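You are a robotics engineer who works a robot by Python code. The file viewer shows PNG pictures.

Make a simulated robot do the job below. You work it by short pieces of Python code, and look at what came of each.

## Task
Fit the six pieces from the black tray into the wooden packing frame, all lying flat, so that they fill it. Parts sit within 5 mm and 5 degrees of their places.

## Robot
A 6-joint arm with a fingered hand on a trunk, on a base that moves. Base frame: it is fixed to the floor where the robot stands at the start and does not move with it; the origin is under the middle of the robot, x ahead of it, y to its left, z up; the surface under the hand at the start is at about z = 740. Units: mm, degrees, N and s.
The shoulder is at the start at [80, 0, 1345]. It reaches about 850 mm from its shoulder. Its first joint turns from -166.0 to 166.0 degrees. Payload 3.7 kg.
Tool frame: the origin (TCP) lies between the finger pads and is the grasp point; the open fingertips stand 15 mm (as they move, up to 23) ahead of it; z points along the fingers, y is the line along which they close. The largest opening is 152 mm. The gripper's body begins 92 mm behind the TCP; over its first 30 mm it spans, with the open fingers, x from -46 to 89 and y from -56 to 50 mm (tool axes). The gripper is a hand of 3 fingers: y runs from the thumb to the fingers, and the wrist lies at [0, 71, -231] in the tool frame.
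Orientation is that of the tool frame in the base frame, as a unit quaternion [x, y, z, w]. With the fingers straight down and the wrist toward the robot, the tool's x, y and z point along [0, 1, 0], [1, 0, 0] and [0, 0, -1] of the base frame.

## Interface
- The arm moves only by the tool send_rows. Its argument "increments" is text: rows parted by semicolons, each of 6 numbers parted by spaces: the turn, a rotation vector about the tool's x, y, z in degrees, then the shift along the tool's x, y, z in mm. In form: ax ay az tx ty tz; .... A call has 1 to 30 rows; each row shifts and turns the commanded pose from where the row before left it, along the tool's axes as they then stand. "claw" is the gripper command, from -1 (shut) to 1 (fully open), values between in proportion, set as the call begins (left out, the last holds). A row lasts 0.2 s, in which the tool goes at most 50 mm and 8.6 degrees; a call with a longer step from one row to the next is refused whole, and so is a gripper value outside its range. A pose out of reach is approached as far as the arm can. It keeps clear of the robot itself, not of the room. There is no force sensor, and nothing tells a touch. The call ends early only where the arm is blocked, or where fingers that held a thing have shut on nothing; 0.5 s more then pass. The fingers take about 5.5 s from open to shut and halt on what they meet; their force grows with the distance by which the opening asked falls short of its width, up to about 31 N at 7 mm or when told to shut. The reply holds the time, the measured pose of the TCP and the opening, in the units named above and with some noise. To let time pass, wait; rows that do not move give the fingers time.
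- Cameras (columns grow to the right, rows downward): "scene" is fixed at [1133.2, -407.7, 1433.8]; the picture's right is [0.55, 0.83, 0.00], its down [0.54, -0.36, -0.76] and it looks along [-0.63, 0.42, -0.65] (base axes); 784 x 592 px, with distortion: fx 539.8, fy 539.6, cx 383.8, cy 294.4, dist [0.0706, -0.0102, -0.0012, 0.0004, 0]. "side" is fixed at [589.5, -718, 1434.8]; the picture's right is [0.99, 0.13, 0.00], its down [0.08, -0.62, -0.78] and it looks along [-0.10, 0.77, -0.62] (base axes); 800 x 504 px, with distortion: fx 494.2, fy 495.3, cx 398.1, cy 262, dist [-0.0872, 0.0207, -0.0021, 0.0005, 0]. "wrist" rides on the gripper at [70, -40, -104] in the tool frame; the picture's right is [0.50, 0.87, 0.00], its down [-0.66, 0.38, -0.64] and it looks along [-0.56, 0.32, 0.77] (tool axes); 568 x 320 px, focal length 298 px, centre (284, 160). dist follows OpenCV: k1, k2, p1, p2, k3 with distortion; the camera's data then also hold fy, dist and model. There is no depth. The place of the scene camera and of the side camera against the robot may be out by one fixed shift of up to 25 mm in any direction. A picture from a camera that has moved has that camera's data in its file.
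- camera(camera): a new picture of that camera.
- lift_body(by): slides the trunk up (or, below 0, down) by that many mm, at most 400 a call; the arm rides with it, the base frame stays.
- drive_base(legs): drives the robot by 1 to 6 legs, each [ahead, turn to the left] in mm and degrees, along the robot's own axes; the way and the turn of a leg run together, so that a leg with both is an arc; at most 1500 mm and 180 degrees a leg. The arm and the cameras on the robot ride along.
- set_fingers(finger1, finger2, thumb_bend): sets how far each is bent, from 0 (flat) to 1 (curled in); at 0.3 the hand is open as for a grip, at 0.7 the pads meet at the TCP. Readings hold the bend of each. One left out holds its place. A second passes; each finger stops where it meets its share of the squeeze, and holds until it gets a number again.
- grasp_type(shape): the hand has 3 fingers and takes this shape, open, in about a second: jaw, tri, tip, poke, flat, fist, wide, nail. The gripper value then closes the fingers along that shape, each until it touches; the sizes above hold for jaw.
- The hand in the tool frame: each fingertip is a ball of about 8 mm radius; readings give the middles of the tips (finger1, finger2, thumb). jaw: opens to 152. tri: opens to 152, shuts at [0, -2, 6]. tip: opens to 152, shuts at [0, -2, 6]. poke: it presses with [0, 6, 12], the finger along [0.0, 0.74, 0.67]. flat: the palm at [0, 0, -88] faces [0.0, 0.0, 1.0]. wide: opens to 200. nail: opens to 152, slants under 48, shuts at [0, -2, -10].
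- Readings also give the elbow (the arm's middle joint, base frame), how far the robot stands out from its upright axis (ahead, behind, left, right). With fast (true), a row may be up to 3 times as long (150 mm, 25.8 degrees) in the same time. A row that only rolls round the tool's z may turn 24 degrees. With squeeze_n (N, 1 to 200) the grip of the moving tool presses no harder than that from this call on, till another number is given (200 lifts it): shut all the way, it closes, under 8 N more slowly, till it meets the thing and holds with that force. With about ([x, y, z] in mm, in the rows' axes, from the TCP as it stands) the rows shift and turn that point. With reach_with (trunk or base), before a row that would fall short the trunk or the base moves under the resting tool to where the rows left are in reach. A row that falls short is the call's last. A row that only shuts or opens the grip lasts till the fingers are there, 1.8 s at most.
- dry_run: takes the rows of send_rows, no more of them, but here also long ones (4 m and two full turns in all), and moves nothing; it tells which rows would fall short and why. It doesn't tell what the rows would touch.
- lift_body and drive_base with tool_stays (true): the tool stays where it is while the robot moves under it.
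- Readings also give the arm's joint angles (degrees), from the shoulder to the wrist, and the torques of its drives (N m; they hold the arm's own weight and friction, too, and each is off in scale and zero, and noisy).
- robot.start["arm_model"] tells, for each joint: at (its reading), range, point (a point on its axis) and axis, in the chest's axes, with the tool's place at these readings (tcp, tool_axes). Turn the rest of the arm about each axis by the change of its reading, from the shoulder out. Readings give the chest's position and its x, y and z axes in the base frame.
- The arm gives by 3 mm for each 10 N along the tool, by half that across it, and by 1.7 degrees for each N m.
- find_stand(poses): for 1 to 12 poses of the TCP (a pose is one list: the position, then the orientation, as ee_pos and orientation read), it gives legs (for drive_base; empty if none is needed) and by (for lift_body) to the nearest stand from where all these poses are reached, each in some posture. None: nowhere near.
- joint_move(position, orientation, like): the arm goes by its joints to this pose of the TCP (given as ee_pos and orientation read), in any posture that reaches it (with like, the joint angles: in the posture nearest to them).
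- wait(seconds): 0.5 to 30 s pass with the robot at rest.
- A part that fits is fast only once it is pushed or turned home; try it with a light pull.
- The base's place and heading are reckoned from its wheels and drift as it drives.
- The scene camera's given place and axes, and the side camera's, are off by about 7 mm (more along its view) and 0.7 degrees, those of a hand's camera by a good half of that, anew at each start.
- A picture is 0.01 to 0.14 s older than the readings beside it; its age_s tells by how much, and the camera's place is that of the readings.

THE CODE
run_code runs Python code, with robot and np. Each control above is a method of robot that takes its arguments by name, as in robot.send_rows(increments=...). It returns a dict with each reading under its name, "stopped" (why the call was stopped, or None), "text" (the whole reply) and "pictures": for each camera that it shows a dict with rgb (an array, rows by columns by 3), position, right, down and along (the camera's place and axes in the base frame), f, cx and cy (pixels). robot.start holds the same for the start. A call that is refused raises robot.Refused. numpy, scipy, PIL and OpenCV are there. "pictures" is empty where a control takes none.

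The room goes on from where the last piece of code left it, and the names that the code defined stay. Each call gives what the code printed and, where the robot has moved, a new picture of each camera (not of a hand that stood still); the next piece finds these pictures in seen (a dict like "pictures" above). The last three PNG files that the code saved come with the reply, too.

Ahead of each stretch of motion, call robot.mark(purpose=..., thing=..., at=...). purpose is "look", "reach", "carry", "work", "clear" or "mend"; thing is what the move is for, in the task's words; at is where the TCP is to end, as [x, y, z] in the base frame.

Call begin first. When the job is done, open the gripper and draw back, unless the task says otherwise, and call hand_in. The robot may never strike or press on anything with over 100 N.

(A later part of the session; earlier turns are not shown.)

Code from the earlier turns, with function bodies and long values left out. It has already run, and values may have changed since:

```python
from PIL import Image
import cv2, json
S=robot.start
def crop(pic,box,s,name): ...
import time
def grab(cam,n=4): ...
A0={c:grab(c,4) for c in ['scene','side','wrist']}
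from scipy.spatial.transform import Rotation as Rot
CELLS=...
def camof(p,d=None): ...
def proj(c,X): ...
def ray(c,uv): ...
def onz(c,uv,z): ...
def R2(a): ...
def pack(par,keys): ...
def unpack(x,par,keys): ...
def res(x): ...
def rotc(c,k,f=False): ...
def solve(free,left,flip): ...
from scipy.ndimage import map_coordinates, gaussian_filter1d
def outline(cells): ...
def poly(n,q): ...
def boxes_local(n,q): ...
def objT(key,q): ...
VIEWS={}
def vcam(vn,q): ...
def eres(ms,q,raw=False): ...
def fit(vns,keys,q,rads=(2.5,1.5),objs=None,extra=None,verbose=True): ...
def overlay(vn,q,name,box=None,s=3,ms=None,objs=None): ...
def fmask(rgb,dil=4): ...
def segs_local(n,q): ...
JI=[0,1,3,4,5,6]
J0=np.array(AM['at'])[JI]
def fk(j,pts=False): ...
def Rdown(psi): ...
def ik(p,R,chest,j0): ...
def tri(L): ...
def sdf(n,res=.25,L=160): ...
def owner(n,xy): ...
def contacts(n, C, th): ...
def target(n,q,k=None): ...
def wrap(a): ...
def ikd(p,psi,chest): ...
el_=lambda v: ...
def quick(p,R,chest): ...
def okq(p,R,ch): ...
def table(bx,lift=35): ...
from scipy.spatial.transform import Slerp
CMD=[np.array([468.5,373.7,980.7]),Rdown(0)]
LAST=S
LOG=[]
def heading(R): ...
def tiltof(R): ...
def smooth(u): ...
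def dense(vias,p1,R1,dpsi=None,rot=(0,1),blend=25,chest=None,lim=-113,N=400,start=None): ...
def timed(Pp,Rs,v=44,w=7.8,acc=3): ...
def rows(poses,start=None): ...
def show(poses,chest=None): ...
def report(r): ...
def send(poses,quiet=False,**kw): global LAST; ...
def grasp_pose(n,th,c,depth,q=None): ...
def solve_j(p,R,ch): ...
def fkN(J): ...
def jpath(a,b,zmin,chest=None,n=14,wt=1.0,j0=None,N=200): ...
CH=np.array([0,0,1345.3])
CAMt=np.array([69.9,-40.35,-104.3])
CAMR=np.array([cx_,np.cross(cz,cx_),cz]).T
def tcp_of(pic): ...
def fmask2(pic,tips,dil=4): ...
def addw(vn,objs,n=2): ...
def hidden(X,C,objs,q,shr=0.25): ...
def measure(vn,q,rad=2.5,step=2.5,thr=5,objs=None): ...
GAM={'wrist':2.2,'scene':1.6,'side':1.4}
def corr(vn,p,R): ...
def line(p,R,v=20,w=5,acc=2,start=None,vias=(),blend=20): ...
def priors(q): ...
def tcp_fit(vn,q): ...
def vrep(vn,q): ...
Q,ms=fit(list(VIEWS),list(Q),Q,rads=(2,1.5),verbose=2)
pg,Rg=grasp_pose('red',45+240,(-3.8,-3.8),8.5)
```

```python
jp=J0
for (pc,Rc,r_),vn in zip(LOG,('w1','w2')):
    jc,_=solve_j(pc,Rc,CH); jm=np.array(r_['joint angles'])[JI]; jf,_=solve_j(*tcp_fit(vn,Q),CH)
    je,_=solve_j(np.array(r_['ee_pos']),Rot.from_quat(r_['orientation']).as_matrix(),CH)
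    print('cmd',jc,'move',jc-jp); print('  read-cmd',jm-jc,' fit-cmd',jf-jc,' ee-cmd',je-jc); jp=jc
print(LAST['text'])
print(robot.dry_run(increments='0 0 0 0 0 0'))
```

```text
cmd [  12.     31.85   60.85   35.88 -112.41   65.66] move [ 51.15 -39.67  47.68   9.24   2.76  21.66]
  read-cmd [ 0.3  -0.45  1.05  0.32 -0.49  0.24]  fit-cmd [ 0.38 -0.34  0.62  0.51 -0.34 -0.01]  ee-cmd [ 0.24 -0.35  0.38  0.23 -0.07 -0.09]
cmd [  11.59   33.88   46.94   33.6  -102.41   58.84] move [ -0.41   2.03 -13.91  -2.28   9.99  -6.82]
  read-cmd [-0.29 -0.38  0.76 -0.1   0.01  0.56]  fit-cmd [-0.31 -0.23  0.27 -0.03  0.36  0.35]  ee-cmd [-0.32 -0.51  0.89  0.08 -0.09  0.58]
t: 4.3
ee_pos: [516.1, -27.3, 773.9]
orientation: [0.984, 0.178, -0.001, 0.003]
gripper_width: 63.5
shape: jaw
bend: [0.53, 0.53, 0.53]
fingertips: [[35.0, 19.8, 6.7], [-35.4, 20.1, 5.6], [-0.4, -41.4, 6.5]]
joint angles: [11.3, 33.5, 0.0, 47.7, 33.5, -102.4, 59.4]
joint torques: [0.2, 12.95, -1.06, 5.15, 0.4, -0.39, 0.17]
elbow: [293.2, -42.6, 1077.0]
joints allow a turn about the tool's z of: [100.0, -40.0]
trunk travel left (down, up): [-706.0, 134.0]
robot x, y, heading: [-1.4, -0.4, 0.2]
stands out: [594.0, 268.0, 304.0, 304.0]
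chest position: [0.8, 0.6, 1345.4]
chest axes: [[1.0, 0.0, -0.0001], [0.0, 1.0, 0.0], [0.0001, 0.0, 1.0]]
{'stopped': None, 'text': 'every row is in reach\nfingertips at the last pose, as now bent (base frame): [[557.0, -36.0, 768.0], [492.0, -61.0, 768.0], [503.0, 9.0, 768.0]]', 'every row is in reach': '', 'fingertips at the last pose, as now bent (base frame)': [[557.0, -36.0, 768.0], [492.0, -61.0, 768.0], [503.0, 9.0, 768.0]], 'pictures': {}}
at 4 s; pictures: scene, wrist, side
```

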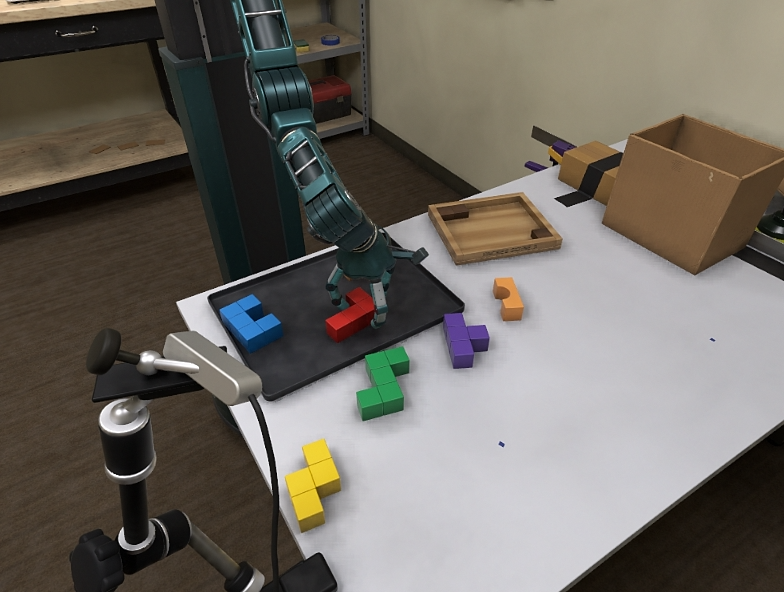

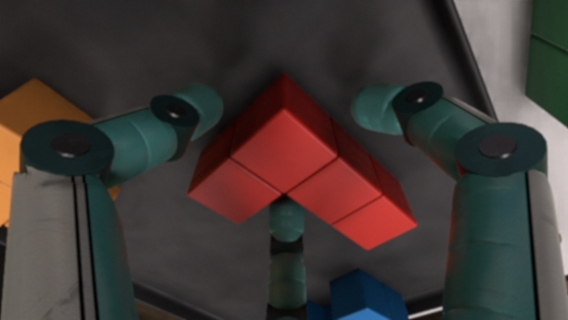

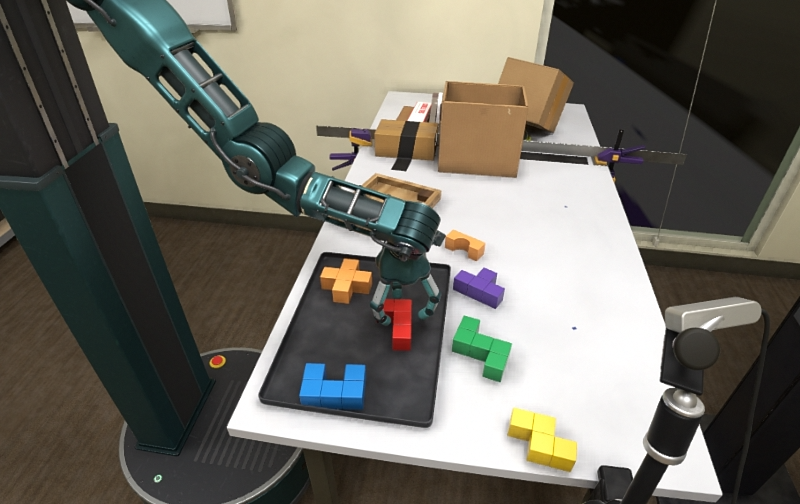

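```python
pc=np.array([516,-31.6,775.5])
r=send([(pc,Rg)]*6,claw=-1,squeeze_n=14)
addw('w3',['red@h3','orange','blue','green'])
Q['red@h3']=np.r_[Q['red'],Q['zt']+Q['ztray'],0,0]
Q,ms=fit(['w3'],['d_w3','red@h3'],Q,rads=(8,4,2,1.5)); vrep('w3',Q)
overlay('w3',Q,'a.png')
```

```text
t 5.8 stopped None ee [515.8, -28.9, 775.4] cmd [516.  -31.6 775.5] psi -69.49 cmd -69.54 tilt [0.11 0.02]
 width 40.9 bend [0.61, 0.61, 0.59] tips [[23.3, 12.6, 5.2], [-23.2, 13.2, 6.0], [0.4, -26.3, 5.3]] r [26.49 26.69 26.3 ]
 j [11.8, 33.4, 0.0, 48.1, 34.1, -103.2, 59.1] tq [0.24, 13.7, -0.82, 4.62, 0.55, -0.45, 0.14] chest [1.0, 0.6, 1345.3] [-1.4, -0.4, 0.2]
w3 tcp by camera [515.99 -31.6  775.55] psi -69.51 tilt [ 0.31 -0.02] minus cmd [-0.01 -0.    0.05] 0.03
red@h3 [520.31 -27.07   6.54 745.66   0.62  -0.21] +- [0.21 0.22 0.11 0.21 0.15 0.18]
n 528 median|e| 0.167
w3 fit tcp [516.63 -29.73 775.4 ] psi -69.61 tilt [ 0.48 -0.01] | fit-cmd [ 0.63  1.87 -0.1 ] -0.07 [ 0.48 -0.01] | ee-cmd [-0.2  2.7 -0.1]
at 6 s; pictures: scene, wrist, side, a.png
```

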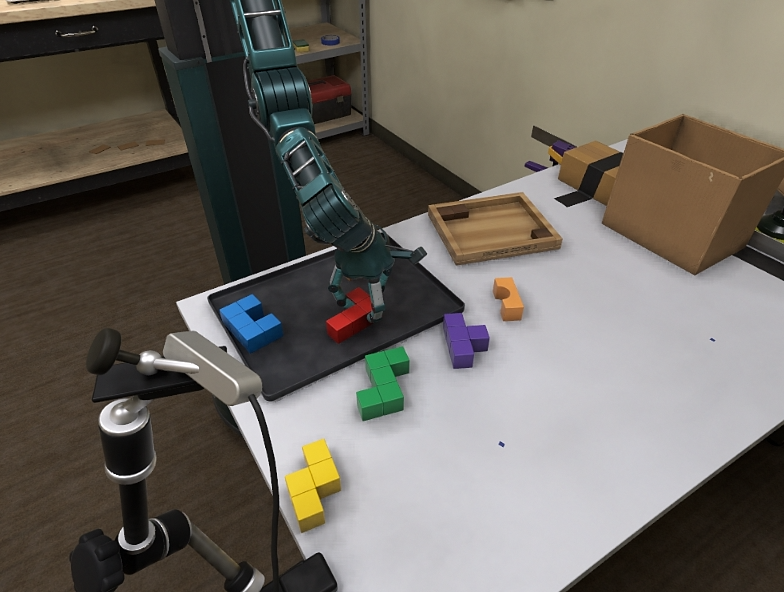

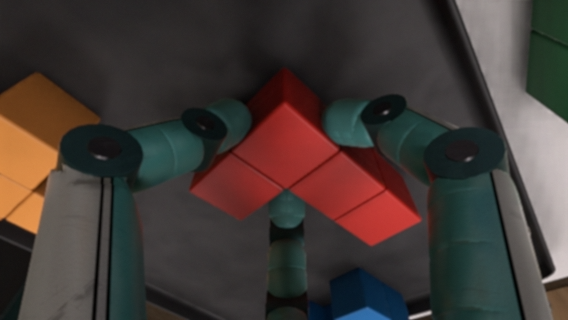

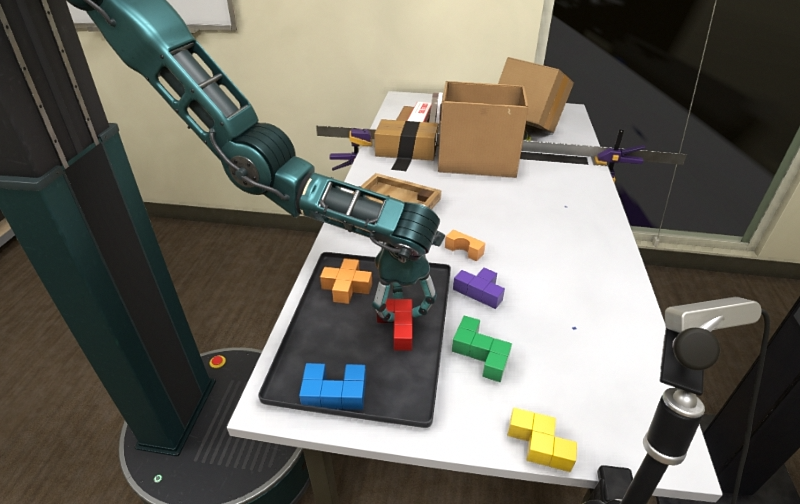

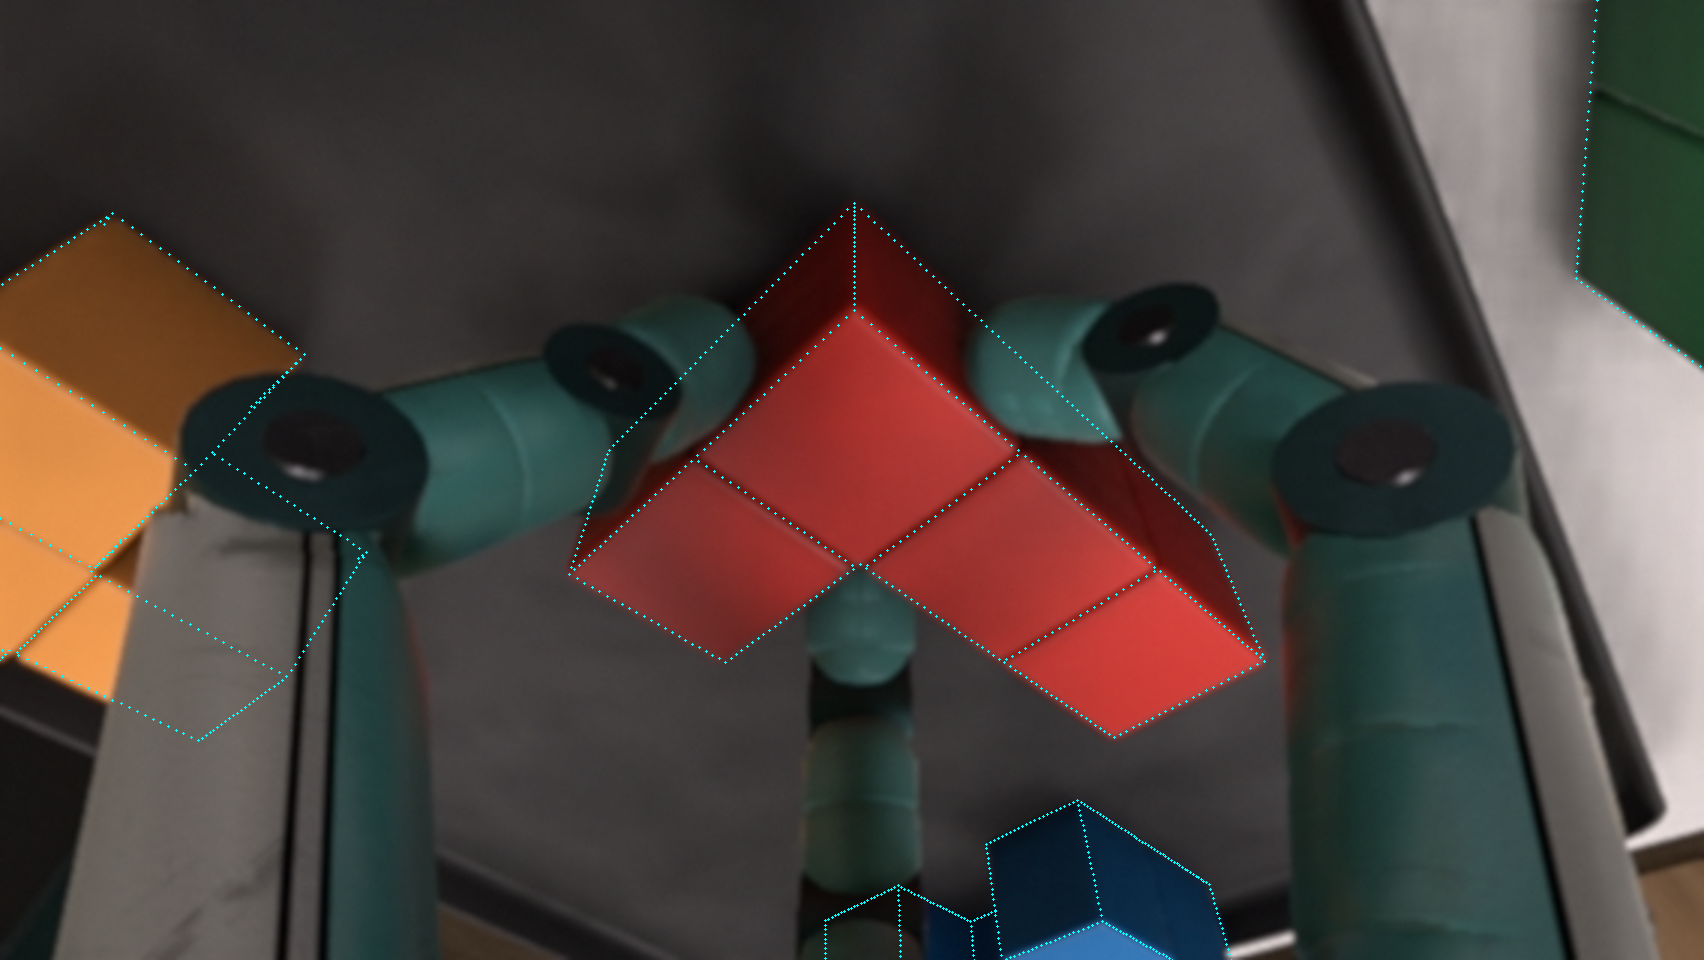

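```python
def transit(p1,R1,up=40,down=20,zmin=825,blend=22,v=44,w=7.8,start=None,chest=None,wt=1.0):
    p0,R0=start or CMD; a=(p0+[0,0,up],R0); b=(p1+[0,0,down],R1)
    Pm,Rm=jpath(a,b,zmin,chest=chest,wt=wt)
    Pp=np.r_[[p0],Pm,[p1]]; RR=Rot.from_matrix(np.array([R0]+Rm+[R1]))
    c=np.hypot(np.linalg.norm(np.diff(Pp,axis=0),axis=1),2*np.degrees((RR[:-1].inv()*RR[1:]).magnitude()))+1e-6; s=np.r_[0,np.cumsum(c)]; N=400; u=np.linspace(0,s[-1],N)
    X=np.c_[np.stack([np.interp(u,s,Pp[:,i]) for i in range(3)],1),Slerp(s,RR)(u).as_matrix().reshape(-1,9)]
    E=np.r_[2*X[0]-X[:0:-1],X,2*X[-1]-X[-2::-1]]; X=gaussian_filter1d(E,blend*.5/s[-1]*N,axis=0)[N-1:2*N-1]
    Rs=list(Rot.from_matrix(X[:,3:].reshape(-1,3,3)).as_matrix())
    return timed(X[:,:3],Rs,v,w,acc=5)
def held(vn,key,q):
    t,R=tcp_fit(vn,q); Ro,to=objT(key,q); return R.T@Ro,R.T@(to-t)
def tcp_for(hd,pose,z):
    Ro=Rot.from_euler('z',pose[2],degrees=True).as_matrix(); R=Ro@hd[0].T; return np.r_[pose[:2],z]-R@hd[1],R
def pose6(R,t):
    a=np.degrees(np.arctan2(R[1,0]-R[0,1],R[0,0]+R[1,1])); tl=np.degrees(Rot.from_matrix(R@Rot.from_euler('z',a,degrees=True).as_matrix().T).as_rotvec()); return np.array([t[0],t[1],a,t[2],tl[0],tl[1]])
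HD=held('w3','red@h3',Q)
ztop=Q['zt'][0]+Q['fdim'][3]
p1,R1=tcp_for(HD,target('red',Q),ztop+7); print(p1,heading(R1),np.degrees(tiltof(R1)))
poses=transit(p1,R1,up=45,down=20); show(poses); print(robot.dry_run(increments=rows(poses))['text'])
```

```text
[390.86 347.61 805.14] -96.49755809453268 [-0.03  0.24  0.  ]
[516. -32. 784.] psi -70 tilt 0.0 [  32. -105.   60. 1077.   33.   51.]
[516. -31. 800.] psi -70 tilt 0.0 [  42. -109.   63. 1074.   32.   57.]
[515. -21. 821.] psi -70 tilt 0.1 [  55. -112.   68. 1069.   31.   63.]
[512.  11. 826.] psi -71 tilt 0.3 [  65. -112.   74. 1063.   29.   68.]
[505.  52. 827.] psi -73 tilt 0.3 [  76. -109.   80. 1055.   26.   72.]
[495.  92. 828.] psi -75 tilt 0.2 [  87. -105.   87. 1048.   24.   76.]
[484. 132. 827.] psi -77 tilt 0.2 [  95. -101.   94. 1042.   22.   79.]
[471. 171. 826.] psi -80 tilt 0.2 [ 102.  -96.  101. 1038.   20.   82.]
[457. 210. 826.] psi -84 tilt 0.2 [ 107.  -91.  109. 1035.   19.   83.]
[440. 248. 825.] psi -87 tilt 0.4 [ 109.  -86.  116. 1033.   19.   84.]
[423. 286. 825.] psi -91 tilt 0.5 [ 109.  -80.  124. 1033.   19.   84.]
[408. 315. 825.] psi -93 tilt 0.5 [ 108.  -76.  130. 1034.   19.   83.]
[396. 337. 824.] psi -95 tilt 0.3 [ 105.  -73.  135. 1035.   19.   83.]
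[391. 347. 813.] psi -96 tilt 0.3 [  98.  -70.  136. 1035.   19.   80.]
[391. 348. 805.] psi -96 tilt 0.2 [  93.  -68.  135. 1035.   19.   78.]
every row is in reach
fingertips at the last pose, as now bent (base frame): [[413.0, 332.0, 800.0], [367.0, 338.0, 799.0], [394.0, 375.0, 800.0]]
at 6 s; pictures: scene, wrist, side
```

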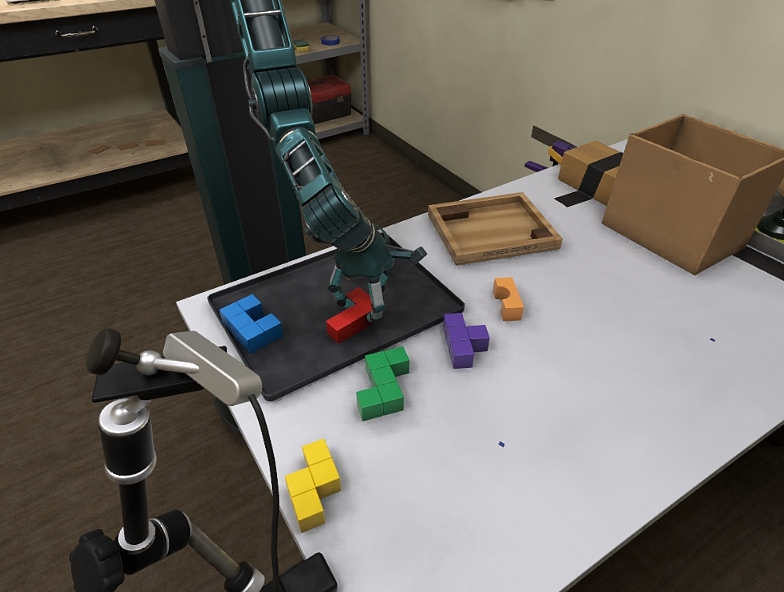

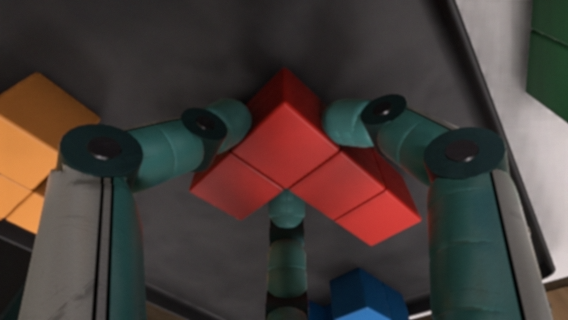

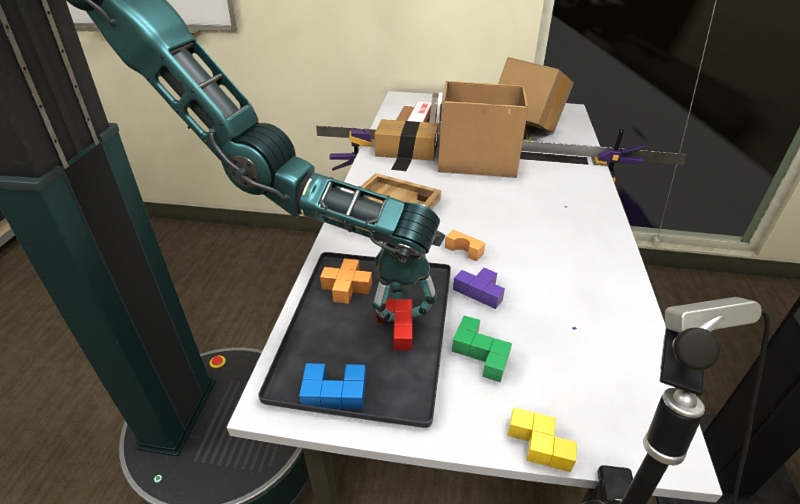

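```python
pf,_=tcp_for(HD,target('red',Q),Q['zt'][0]+10)
robot.mark(purpose='carry',thing='red L piece',at=[float(x) for x in pf])
r=send(poses)
def inframe(key,q):
    n=key.split('@')[0]; T=target(n,q); R,t=objT(key,q); com=np.r_[np.mean(CELLS[n],0)*q['cell'][0],0]
    e=R2(-q['frame'][2])@((t+R@com)[:2]-T[:2]-R2(T[2])@com[:2]); v=q[key]
    print(key,'off its place (frame axes)',e,'angle %.2f'%wrap(v[2]-T[2]),'bottom over table %.1f'%((t+R@com)[2]-q['zt'][0]),'tilt',v[4:] if len(v)>3 else '')
def look_held(vn,n,others,fixed=False,rads=(6,3,1.5,1.5)):
    global Q,HD
    key=f'{n}@{vn}'; addw(vn,[key]+others); t,R=tcp_of(VIEWS[vn]['pic']); Q[key]=pose6(R@HD[0],t+R@HD[1])
    Q,_=fit([vn],['d_'+vn],Q,rads=rads,objs=others,verbose=False)
    t,R=tcp_fit(vn,Q); Q[key]=pose6(R@HD[0],t+R@HD[1])
    Q,ms=fit([vn],['d_'+vn,key],Q,rads=rads[1:]); vrep(vn,Q); h=held(vn,key,Q)
    print('slip in hand',h[1]-HD[1],np.degrees(Rot.from_matrix(h[0]@HD[0].T).as_rotvec())); HD=h
    inframe(key,Q); overlay(vn,Q,'a.png')
look_held('w4','red',['frame','orange'])
```

```text
t 9.2 stopped None ee [392.0, 348.9, 803.8] cmd [390.86 347.61 805.14] psi -96.42 cmd -96.50 tilt [0. 0.]
 width 40.9 bend [0.61, 0.61, 0.59] tips [[23.3, 12.6, 5.2], [-23.2, 13.2, 6.0], [0.4, -26.3, 5.3]] r [26.49 26.69 26.3 ]
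 j [-42.5, 19.6, 0.0, 77.8, 27.3, -67.6, 135.1] tq [0.91, 11.22, -0.7, 6.25, 0.43, 0.4, 0.2] chest [0.7, 0.8, 1345.4] [-1.4, -0.4, 0.2]
w4 tcp by camera [391.55 345.85 803.17] psi -96.38 tilt [ 0.04 -0.  ] minus cmd [ 0.69 -1.76 -1.97] 0.11
red@w4 [396.73 349.82 -20.65 772.33   0.92  -0.39] +- [0.65 0.48 0.17 0.56 0.17 0.21]
n 417 median|e| 0.179
w4 fit tcp [391.74 348.83 801.52] psi -96.56 tilt [ 0.51 -0.04] | fit-cmd [ 0.88  1.23 -3.62] -0.06 [ 0.54 -0.29] | ee-cmd [ 1.14  1.29 -1.34]
slip in hand [ 0.57 -0.32 -0.56] [0.39 0.05 0.24]
red@w4 off its place (frame axes) [0.79 2.25] angle -0.30 bottom over table 30.6 tilt [ 0.92 -0.39]
at 9 s; pictures: scene, wrist, side, a.png
```

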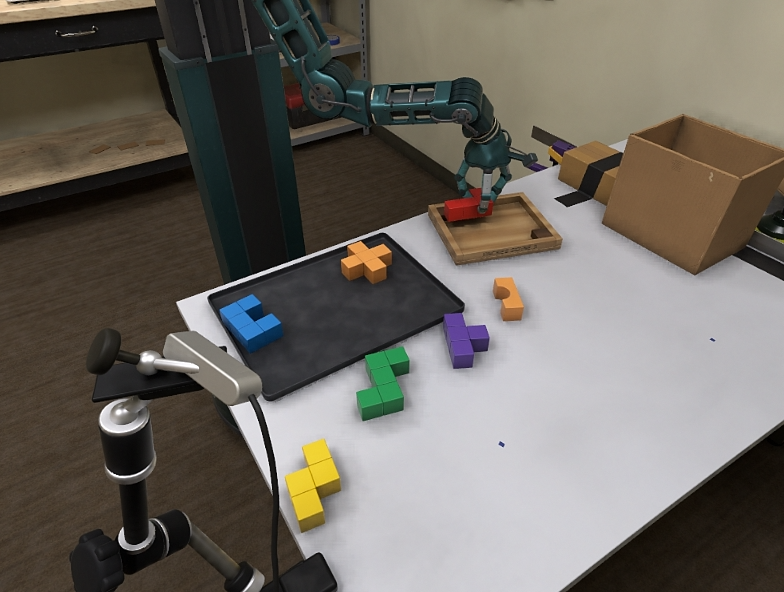

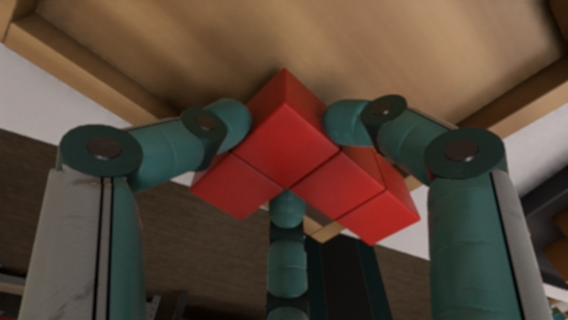

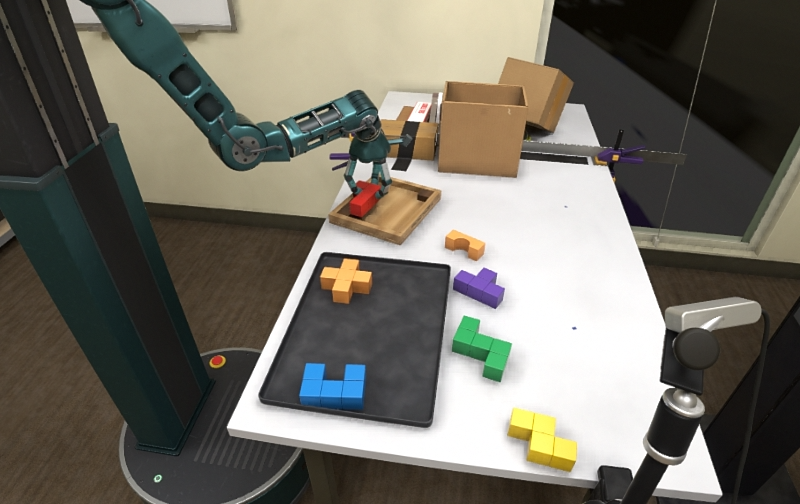

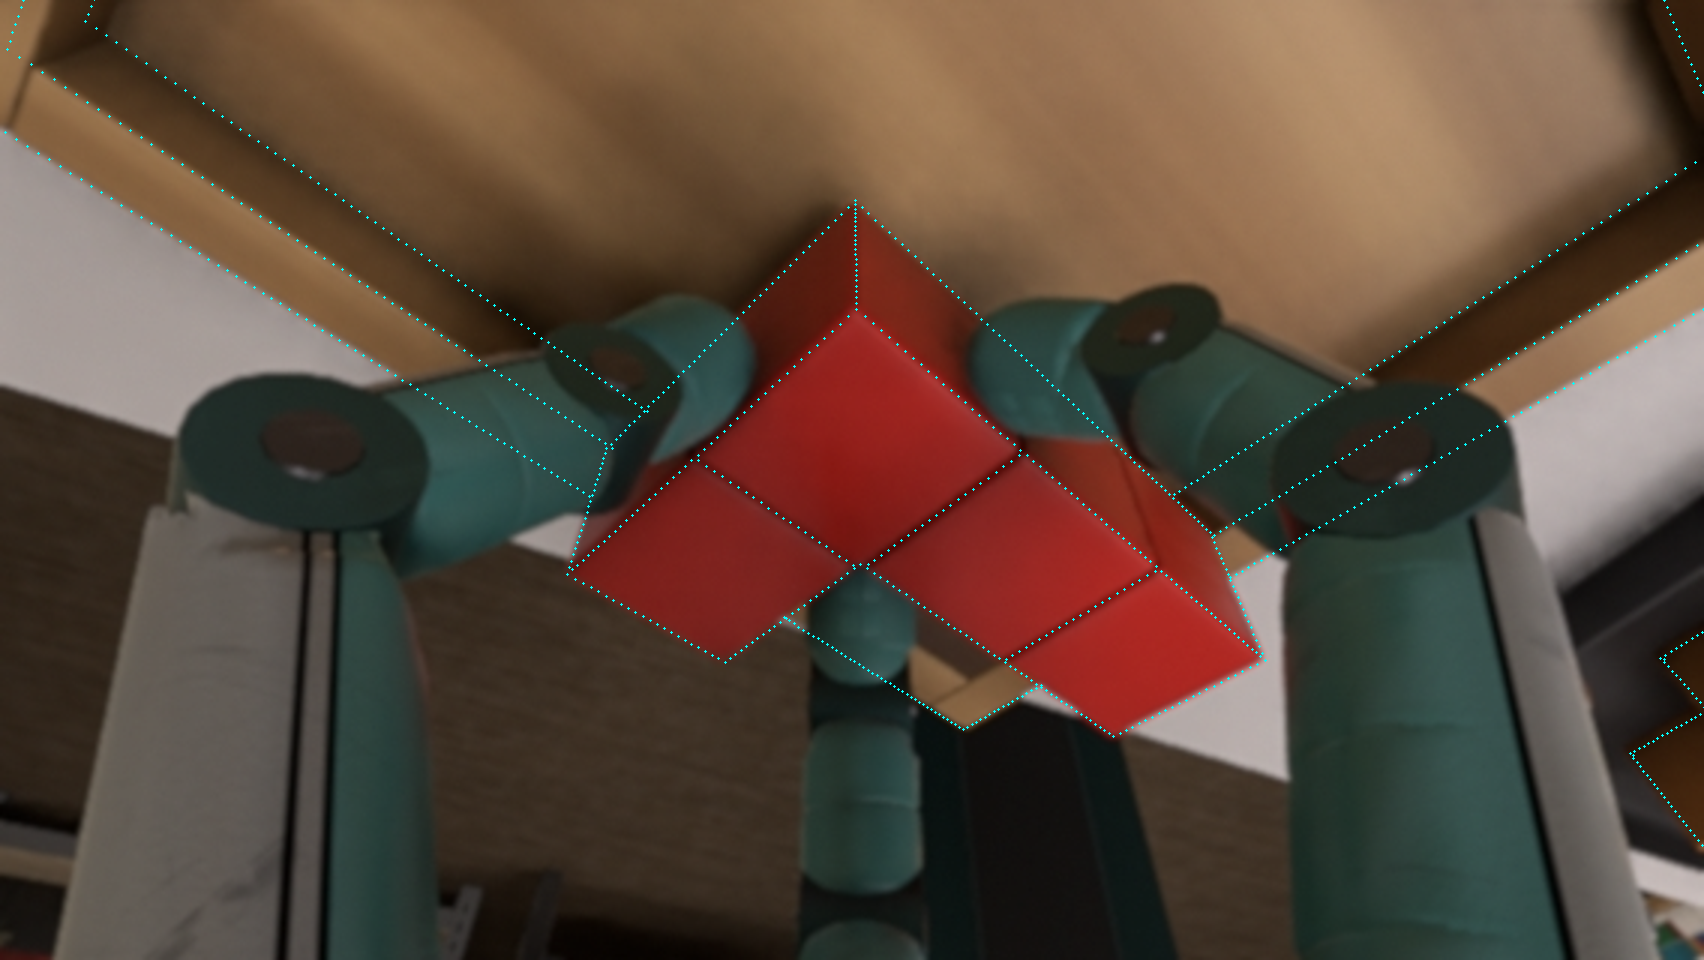

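```python
_bl=boxes_local
def boxes_local(n,q):
    B=_bl(n,q)
    if n=='frame':
        for b in B[-2:]: b[1][2]=q['fdim'][3]-.1
    return B
_pr=priors
def priors(q): return np.r_[_pr(q),(q['fblk'][1]-q['fdim'][3])/.05,(q['fblk'][2]-q['fblk'][3])/.1,(q['fblk'][4]-q['fblk'][3]-q['cell'][0])/.1,(q['fdim'][1]-q['fdim'][0]-q['cell'][0]/2)/.1]
def armmask(rgb):
    h=cv2.cvtColor(cv2.GaussianBlur(rgb,(0,0),.7),cv2.COLOR_RGB2HSV)
    m=((h[...,0]>=80)&(h[...,0]<=99)&(h[...,1]>50)).astype(np.uint8); m=cv2.morphologyEx(m,cv2.MORPH_OPEN,np.ones((2,2),np.uint8))
    return cv2.dilate(m,np.ones((5,5),np.uint8))>0
def addf(tag,objs):
    for c in('scene','side'):
        p=grab(c,2); del p['all']; VIEWS[c+tag]=dict(cam=c,pic=p,objs=list(objs),mask=armmask(p['rgb']))
addf('4',['red@w4','frame'])
q,_=fit(['scene4','side4'],['red@w4'],Q,rads=(2.5,1.5)); inframe('red@w4',q)
c=vcam('w4',Q); Q['d_w4']=Q['d_w4']+np.r_[(np.array([2.5,2.0,3.0]))@c['R'],0,0,0]
Q['red@w4']=Q['red@w4']+[2.5,2,0,3,0,0]
Q,ms=fit(['w4','scene4','side4'],['d_w4','red@w4'],Q,rads=(5,3,2,1.5)); inframe('red@w4',Q); vrep('w4',Q)
overlay('w4',Q,'a.png'); overlay('scene4',Q,'b.png',(415,160,575,280),8); overlay('side4',Q,'c.png',(315,150,455,255),9)
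```

```text
red@w4 [397.58 352.82 -20.54 773.46   0.93   1.19] +- [1.28 1.19 0.84 1.   0.63 1.02]
n 560 median|e| 0.132
red@w4 off its place (frame axes) [0.59 5.35] angle -0.19 bottom over table 32.2 tilt [0.93 1.19]
red@w4 [398.44 351.49 -20.79 773.93   0.87  -0.43] +- [0.25 0.23 0.13 0.23 0.15 0.18]
n 992 median|e| 0.166
red@w4 off its place (frame axes) [1.76 4.43] angle -0.44 bottom over table 32.2 tilt [ 0.87 -0.43]
w4 fit tcp [393.29 350.42 802.92] psi -96.66 tilt [ 0.42 -0.01] | fit-cmd [ 2.42  2.82 -2.22] -0.16 [ 0.46 -0.25] | ee-cmd [ 1.14  1.29 -1.34]
at 9 s; pictures: a.png, b.png, c.png
```

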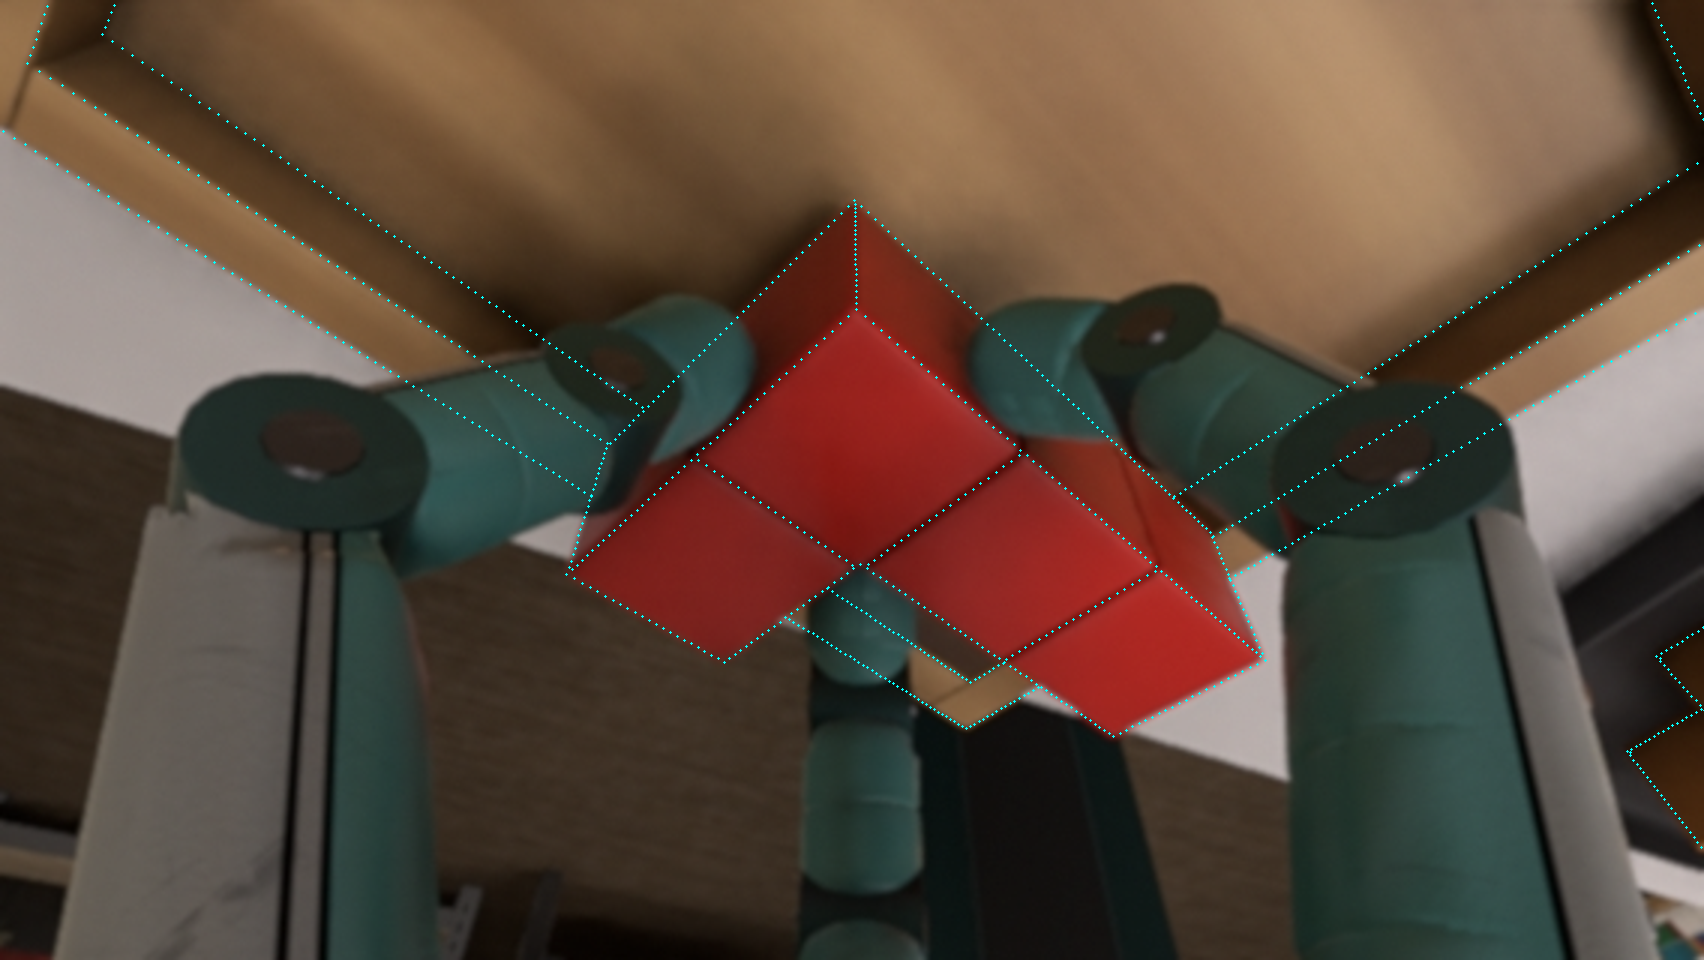

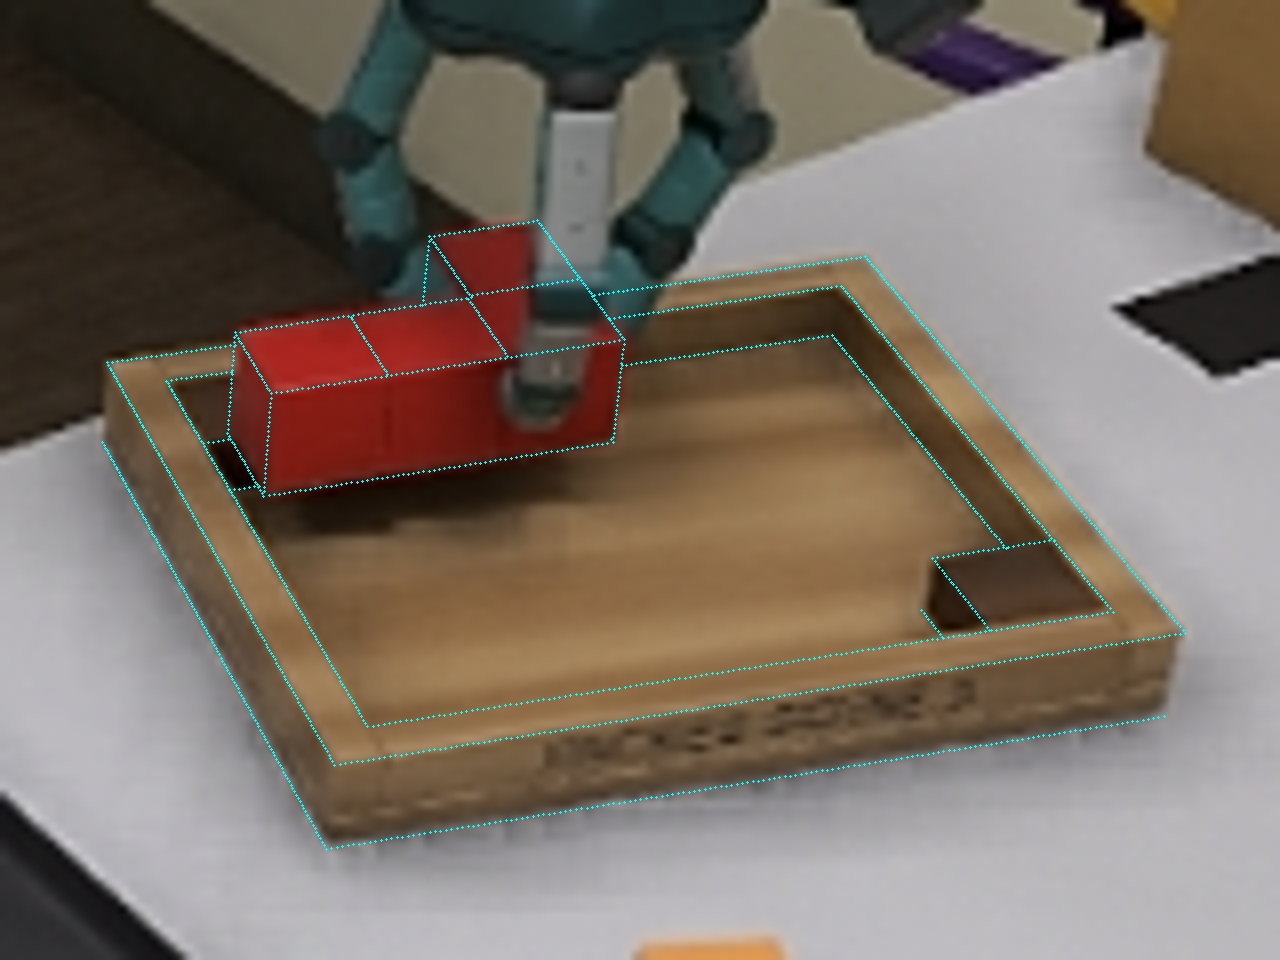

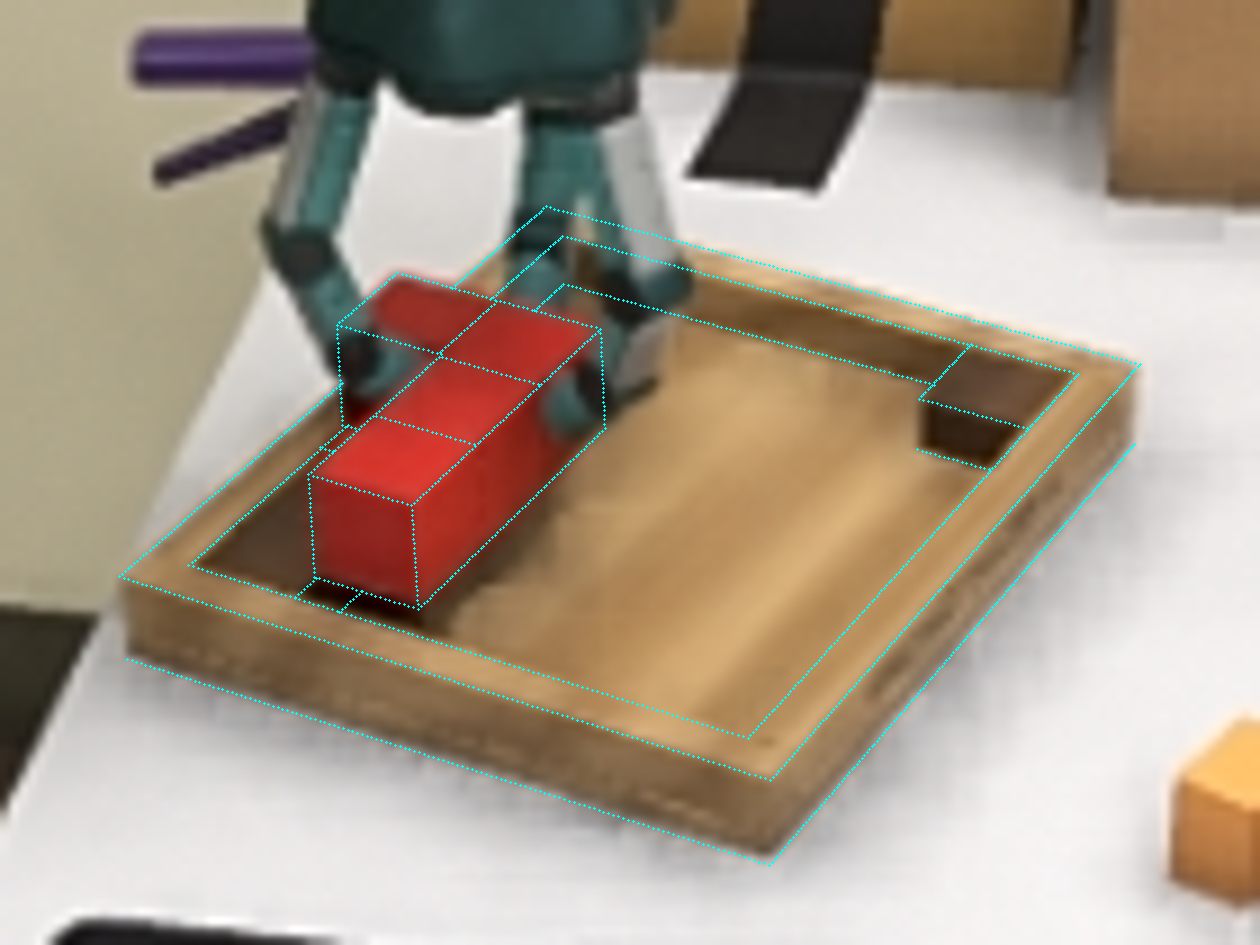

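```python
t=time.time()
Q,ms=fit(list(VIEWS),list(Q),Q,rads=(2.5,1.5)); print(time.time()-t)
inframe('red@w4',Q)
for vn in('wrist0','w1','w2','w3','w4'): vrep(vn,Q)
def resid(vn,ms,q):
    for m in ms:
        if m['v']==vn:
            e=eres([m],q,True)[0]; print(m['key'],[(int(i),str(m['kind'][m['I']==i][0]),int((m['I']==i).sum()),float(np.median(e[m['I']==i]).round(2))) for i in np.unique(m['I'])])
resid('w4',ms,Q)
def bright(pic,box,s,g=.6):
    im=(255*(pic['rgb']/255.)**g).astype(np.uint8); return Image.fromarray(im).crop(box).resize(((box[2]-box[0])*s,(box[3]-box[1])*s),Image.BICUBIC)
I=Image.new('RGB',(1600,900)); I.paste(bright(VIEWS['w4']['pic'],(0,0,130,150),6),(0,0)); I.paste(bright(VIEWS['w4']['pic'],(438,0,568,150),6),(800,0)); I.save('b.png')
overlay('w4',Q,'a.png')
```

```text
cell [33.99] +- [0.09]
H [32.29] +- [0.15]
zt [742.47] +- [2.27]
ztray [3.57] +- [0.2]
frame [430.42 350.68 -20.2 ] +- [0.84 0.92 0.13]
fdim [ 85.74 102.75  13.54  26.74] +- [0.22 0.26 0.09 0.25]
scene [10.84  3.19  2.44 -0.07 -0.44  0.32] +- [2.28 2.13 3.14 0.06 0.1  0.09]
side [ 5.42 -8.88 13.51 -0.21  0.   -0.4 ] +- [2.38 2.04 3.02 0.04 0.11 0.09]
wrist [-2.57 -1.48 -0.37  0.5  -0.03 -0.04] +- [0.93 1.58 1.79 0.11 0.14 0.14]
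orange [390.54  49.26  -1.43] +- [0.91 1.01 0.18]
red [516.93 -25.32   5.59] +- [1.05 1.07 0.14]
blue [ 427.36 -232.23    6.08] +- [1.3  1.42 0.2 ]
purple [661.8   63.7  -28.41] +- [1.16 1.08 0.3 ]
green [668.68 -93.84 -15.71] +- [1.31 1.26 0.19]
yellow [ 757.57 -285.57  -10.3 ] +- [1.69 1.63 0.23]
gap [1.02] +- [0.03]
fblk [10.23 26.74 34.38 34.38 68.37] +- [0.96 0.26 0.23 0.24 0.29]
gapb [0.67] +- [0.06]
red@h3 [517.79 -25.9    6.67 746.81   0.6   -0.21] +- [1.06 1.08 0.18 2.28 0.16 0.2 ]
red@w4 [395.87 350.43 -20.4  774.72   0.54  -0.39] +- [0.87 0.88 0.18 2.27 0.18 0.19]
n 5656 median|e| 0.155
13.466057300567627
red@w4 off its place (frame axes) [1.57 4.87] angle -0.20 bottom over table 31.9 tilt [ 0.54 -0.39]
wrist0 fit tcp [468.7  373.68 979.92] psi 0.01 tilt [ 0.02 -0.06] | fit-cmd [ 0.2  -0.02 -0.78] 0.01 [ 0.02 -0.06] | ee-cmd [-1.   1.1 -1. ]
w1 fit tcp [515.99 -33.81 821.3 ] psi -69.60 tilt [ 0.44 -0.12] | fit-cmd [-1.72 -1.55  0.69] -0.11 [ 0.44 -0.12] | ee-cmd [-1.61 -0.54 -0.91]
w2 fit tcp [517.31 -28.77 773.76] psi -69.50 tilt [-0.51 -0.09] | fit-cmd [-0.09  1.06 -0.5 ] -0.10 [-0.26 -0.11] | ee-cmd [-1.31  2.53 -0.36]
w3 fit tcp [516.39 -30.64 775.82] psi -69.56 tilt [ 0.43 -0.03] | fit-cmd [0.39 0.96 0.32] -0.03 [ 0.43 -0.03] | ee-cmd [-0.2  2.7 -0.1]
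w4 fit tcp [391.89 346.68 803.1 ] psi -96.38 tilt [ 0.06 -0.02] | fit-cmd [ 1.03 -0.92 -2.04] 0.12 [ 0.09 -0.26] | ee-cmd [ 1.14  1.29 -1.34]
red@w4 [(0, 't', 14, 0.23), (3, 't', 27, 0.02), (6, 't', 21, 0.02), (9, 't', 54, 0.1), (10, 'b', 38, -0.04), (11, 'v', 17, -0.03), (12, 't', 39, 0.64), (13, 'b', 18, -0.62), (14, 'v', 11, 0.78), (15, 't', 23, -0.05), (17, 'v', 6, -0.52), (18, 'l', 23, -0.29), (19, 'l', 23, -0.05), (20, 'l', 22, -0.08)]
frame [(0, 'ot', 24, 0.23), (1, 'it', 20, -0.12), (9, 'it', 3, -0.04), (12, 'ot', 20, -0.03), (13, 'it', 28, 0.04)]
at 9 s; pictures: b.png, a.png
```

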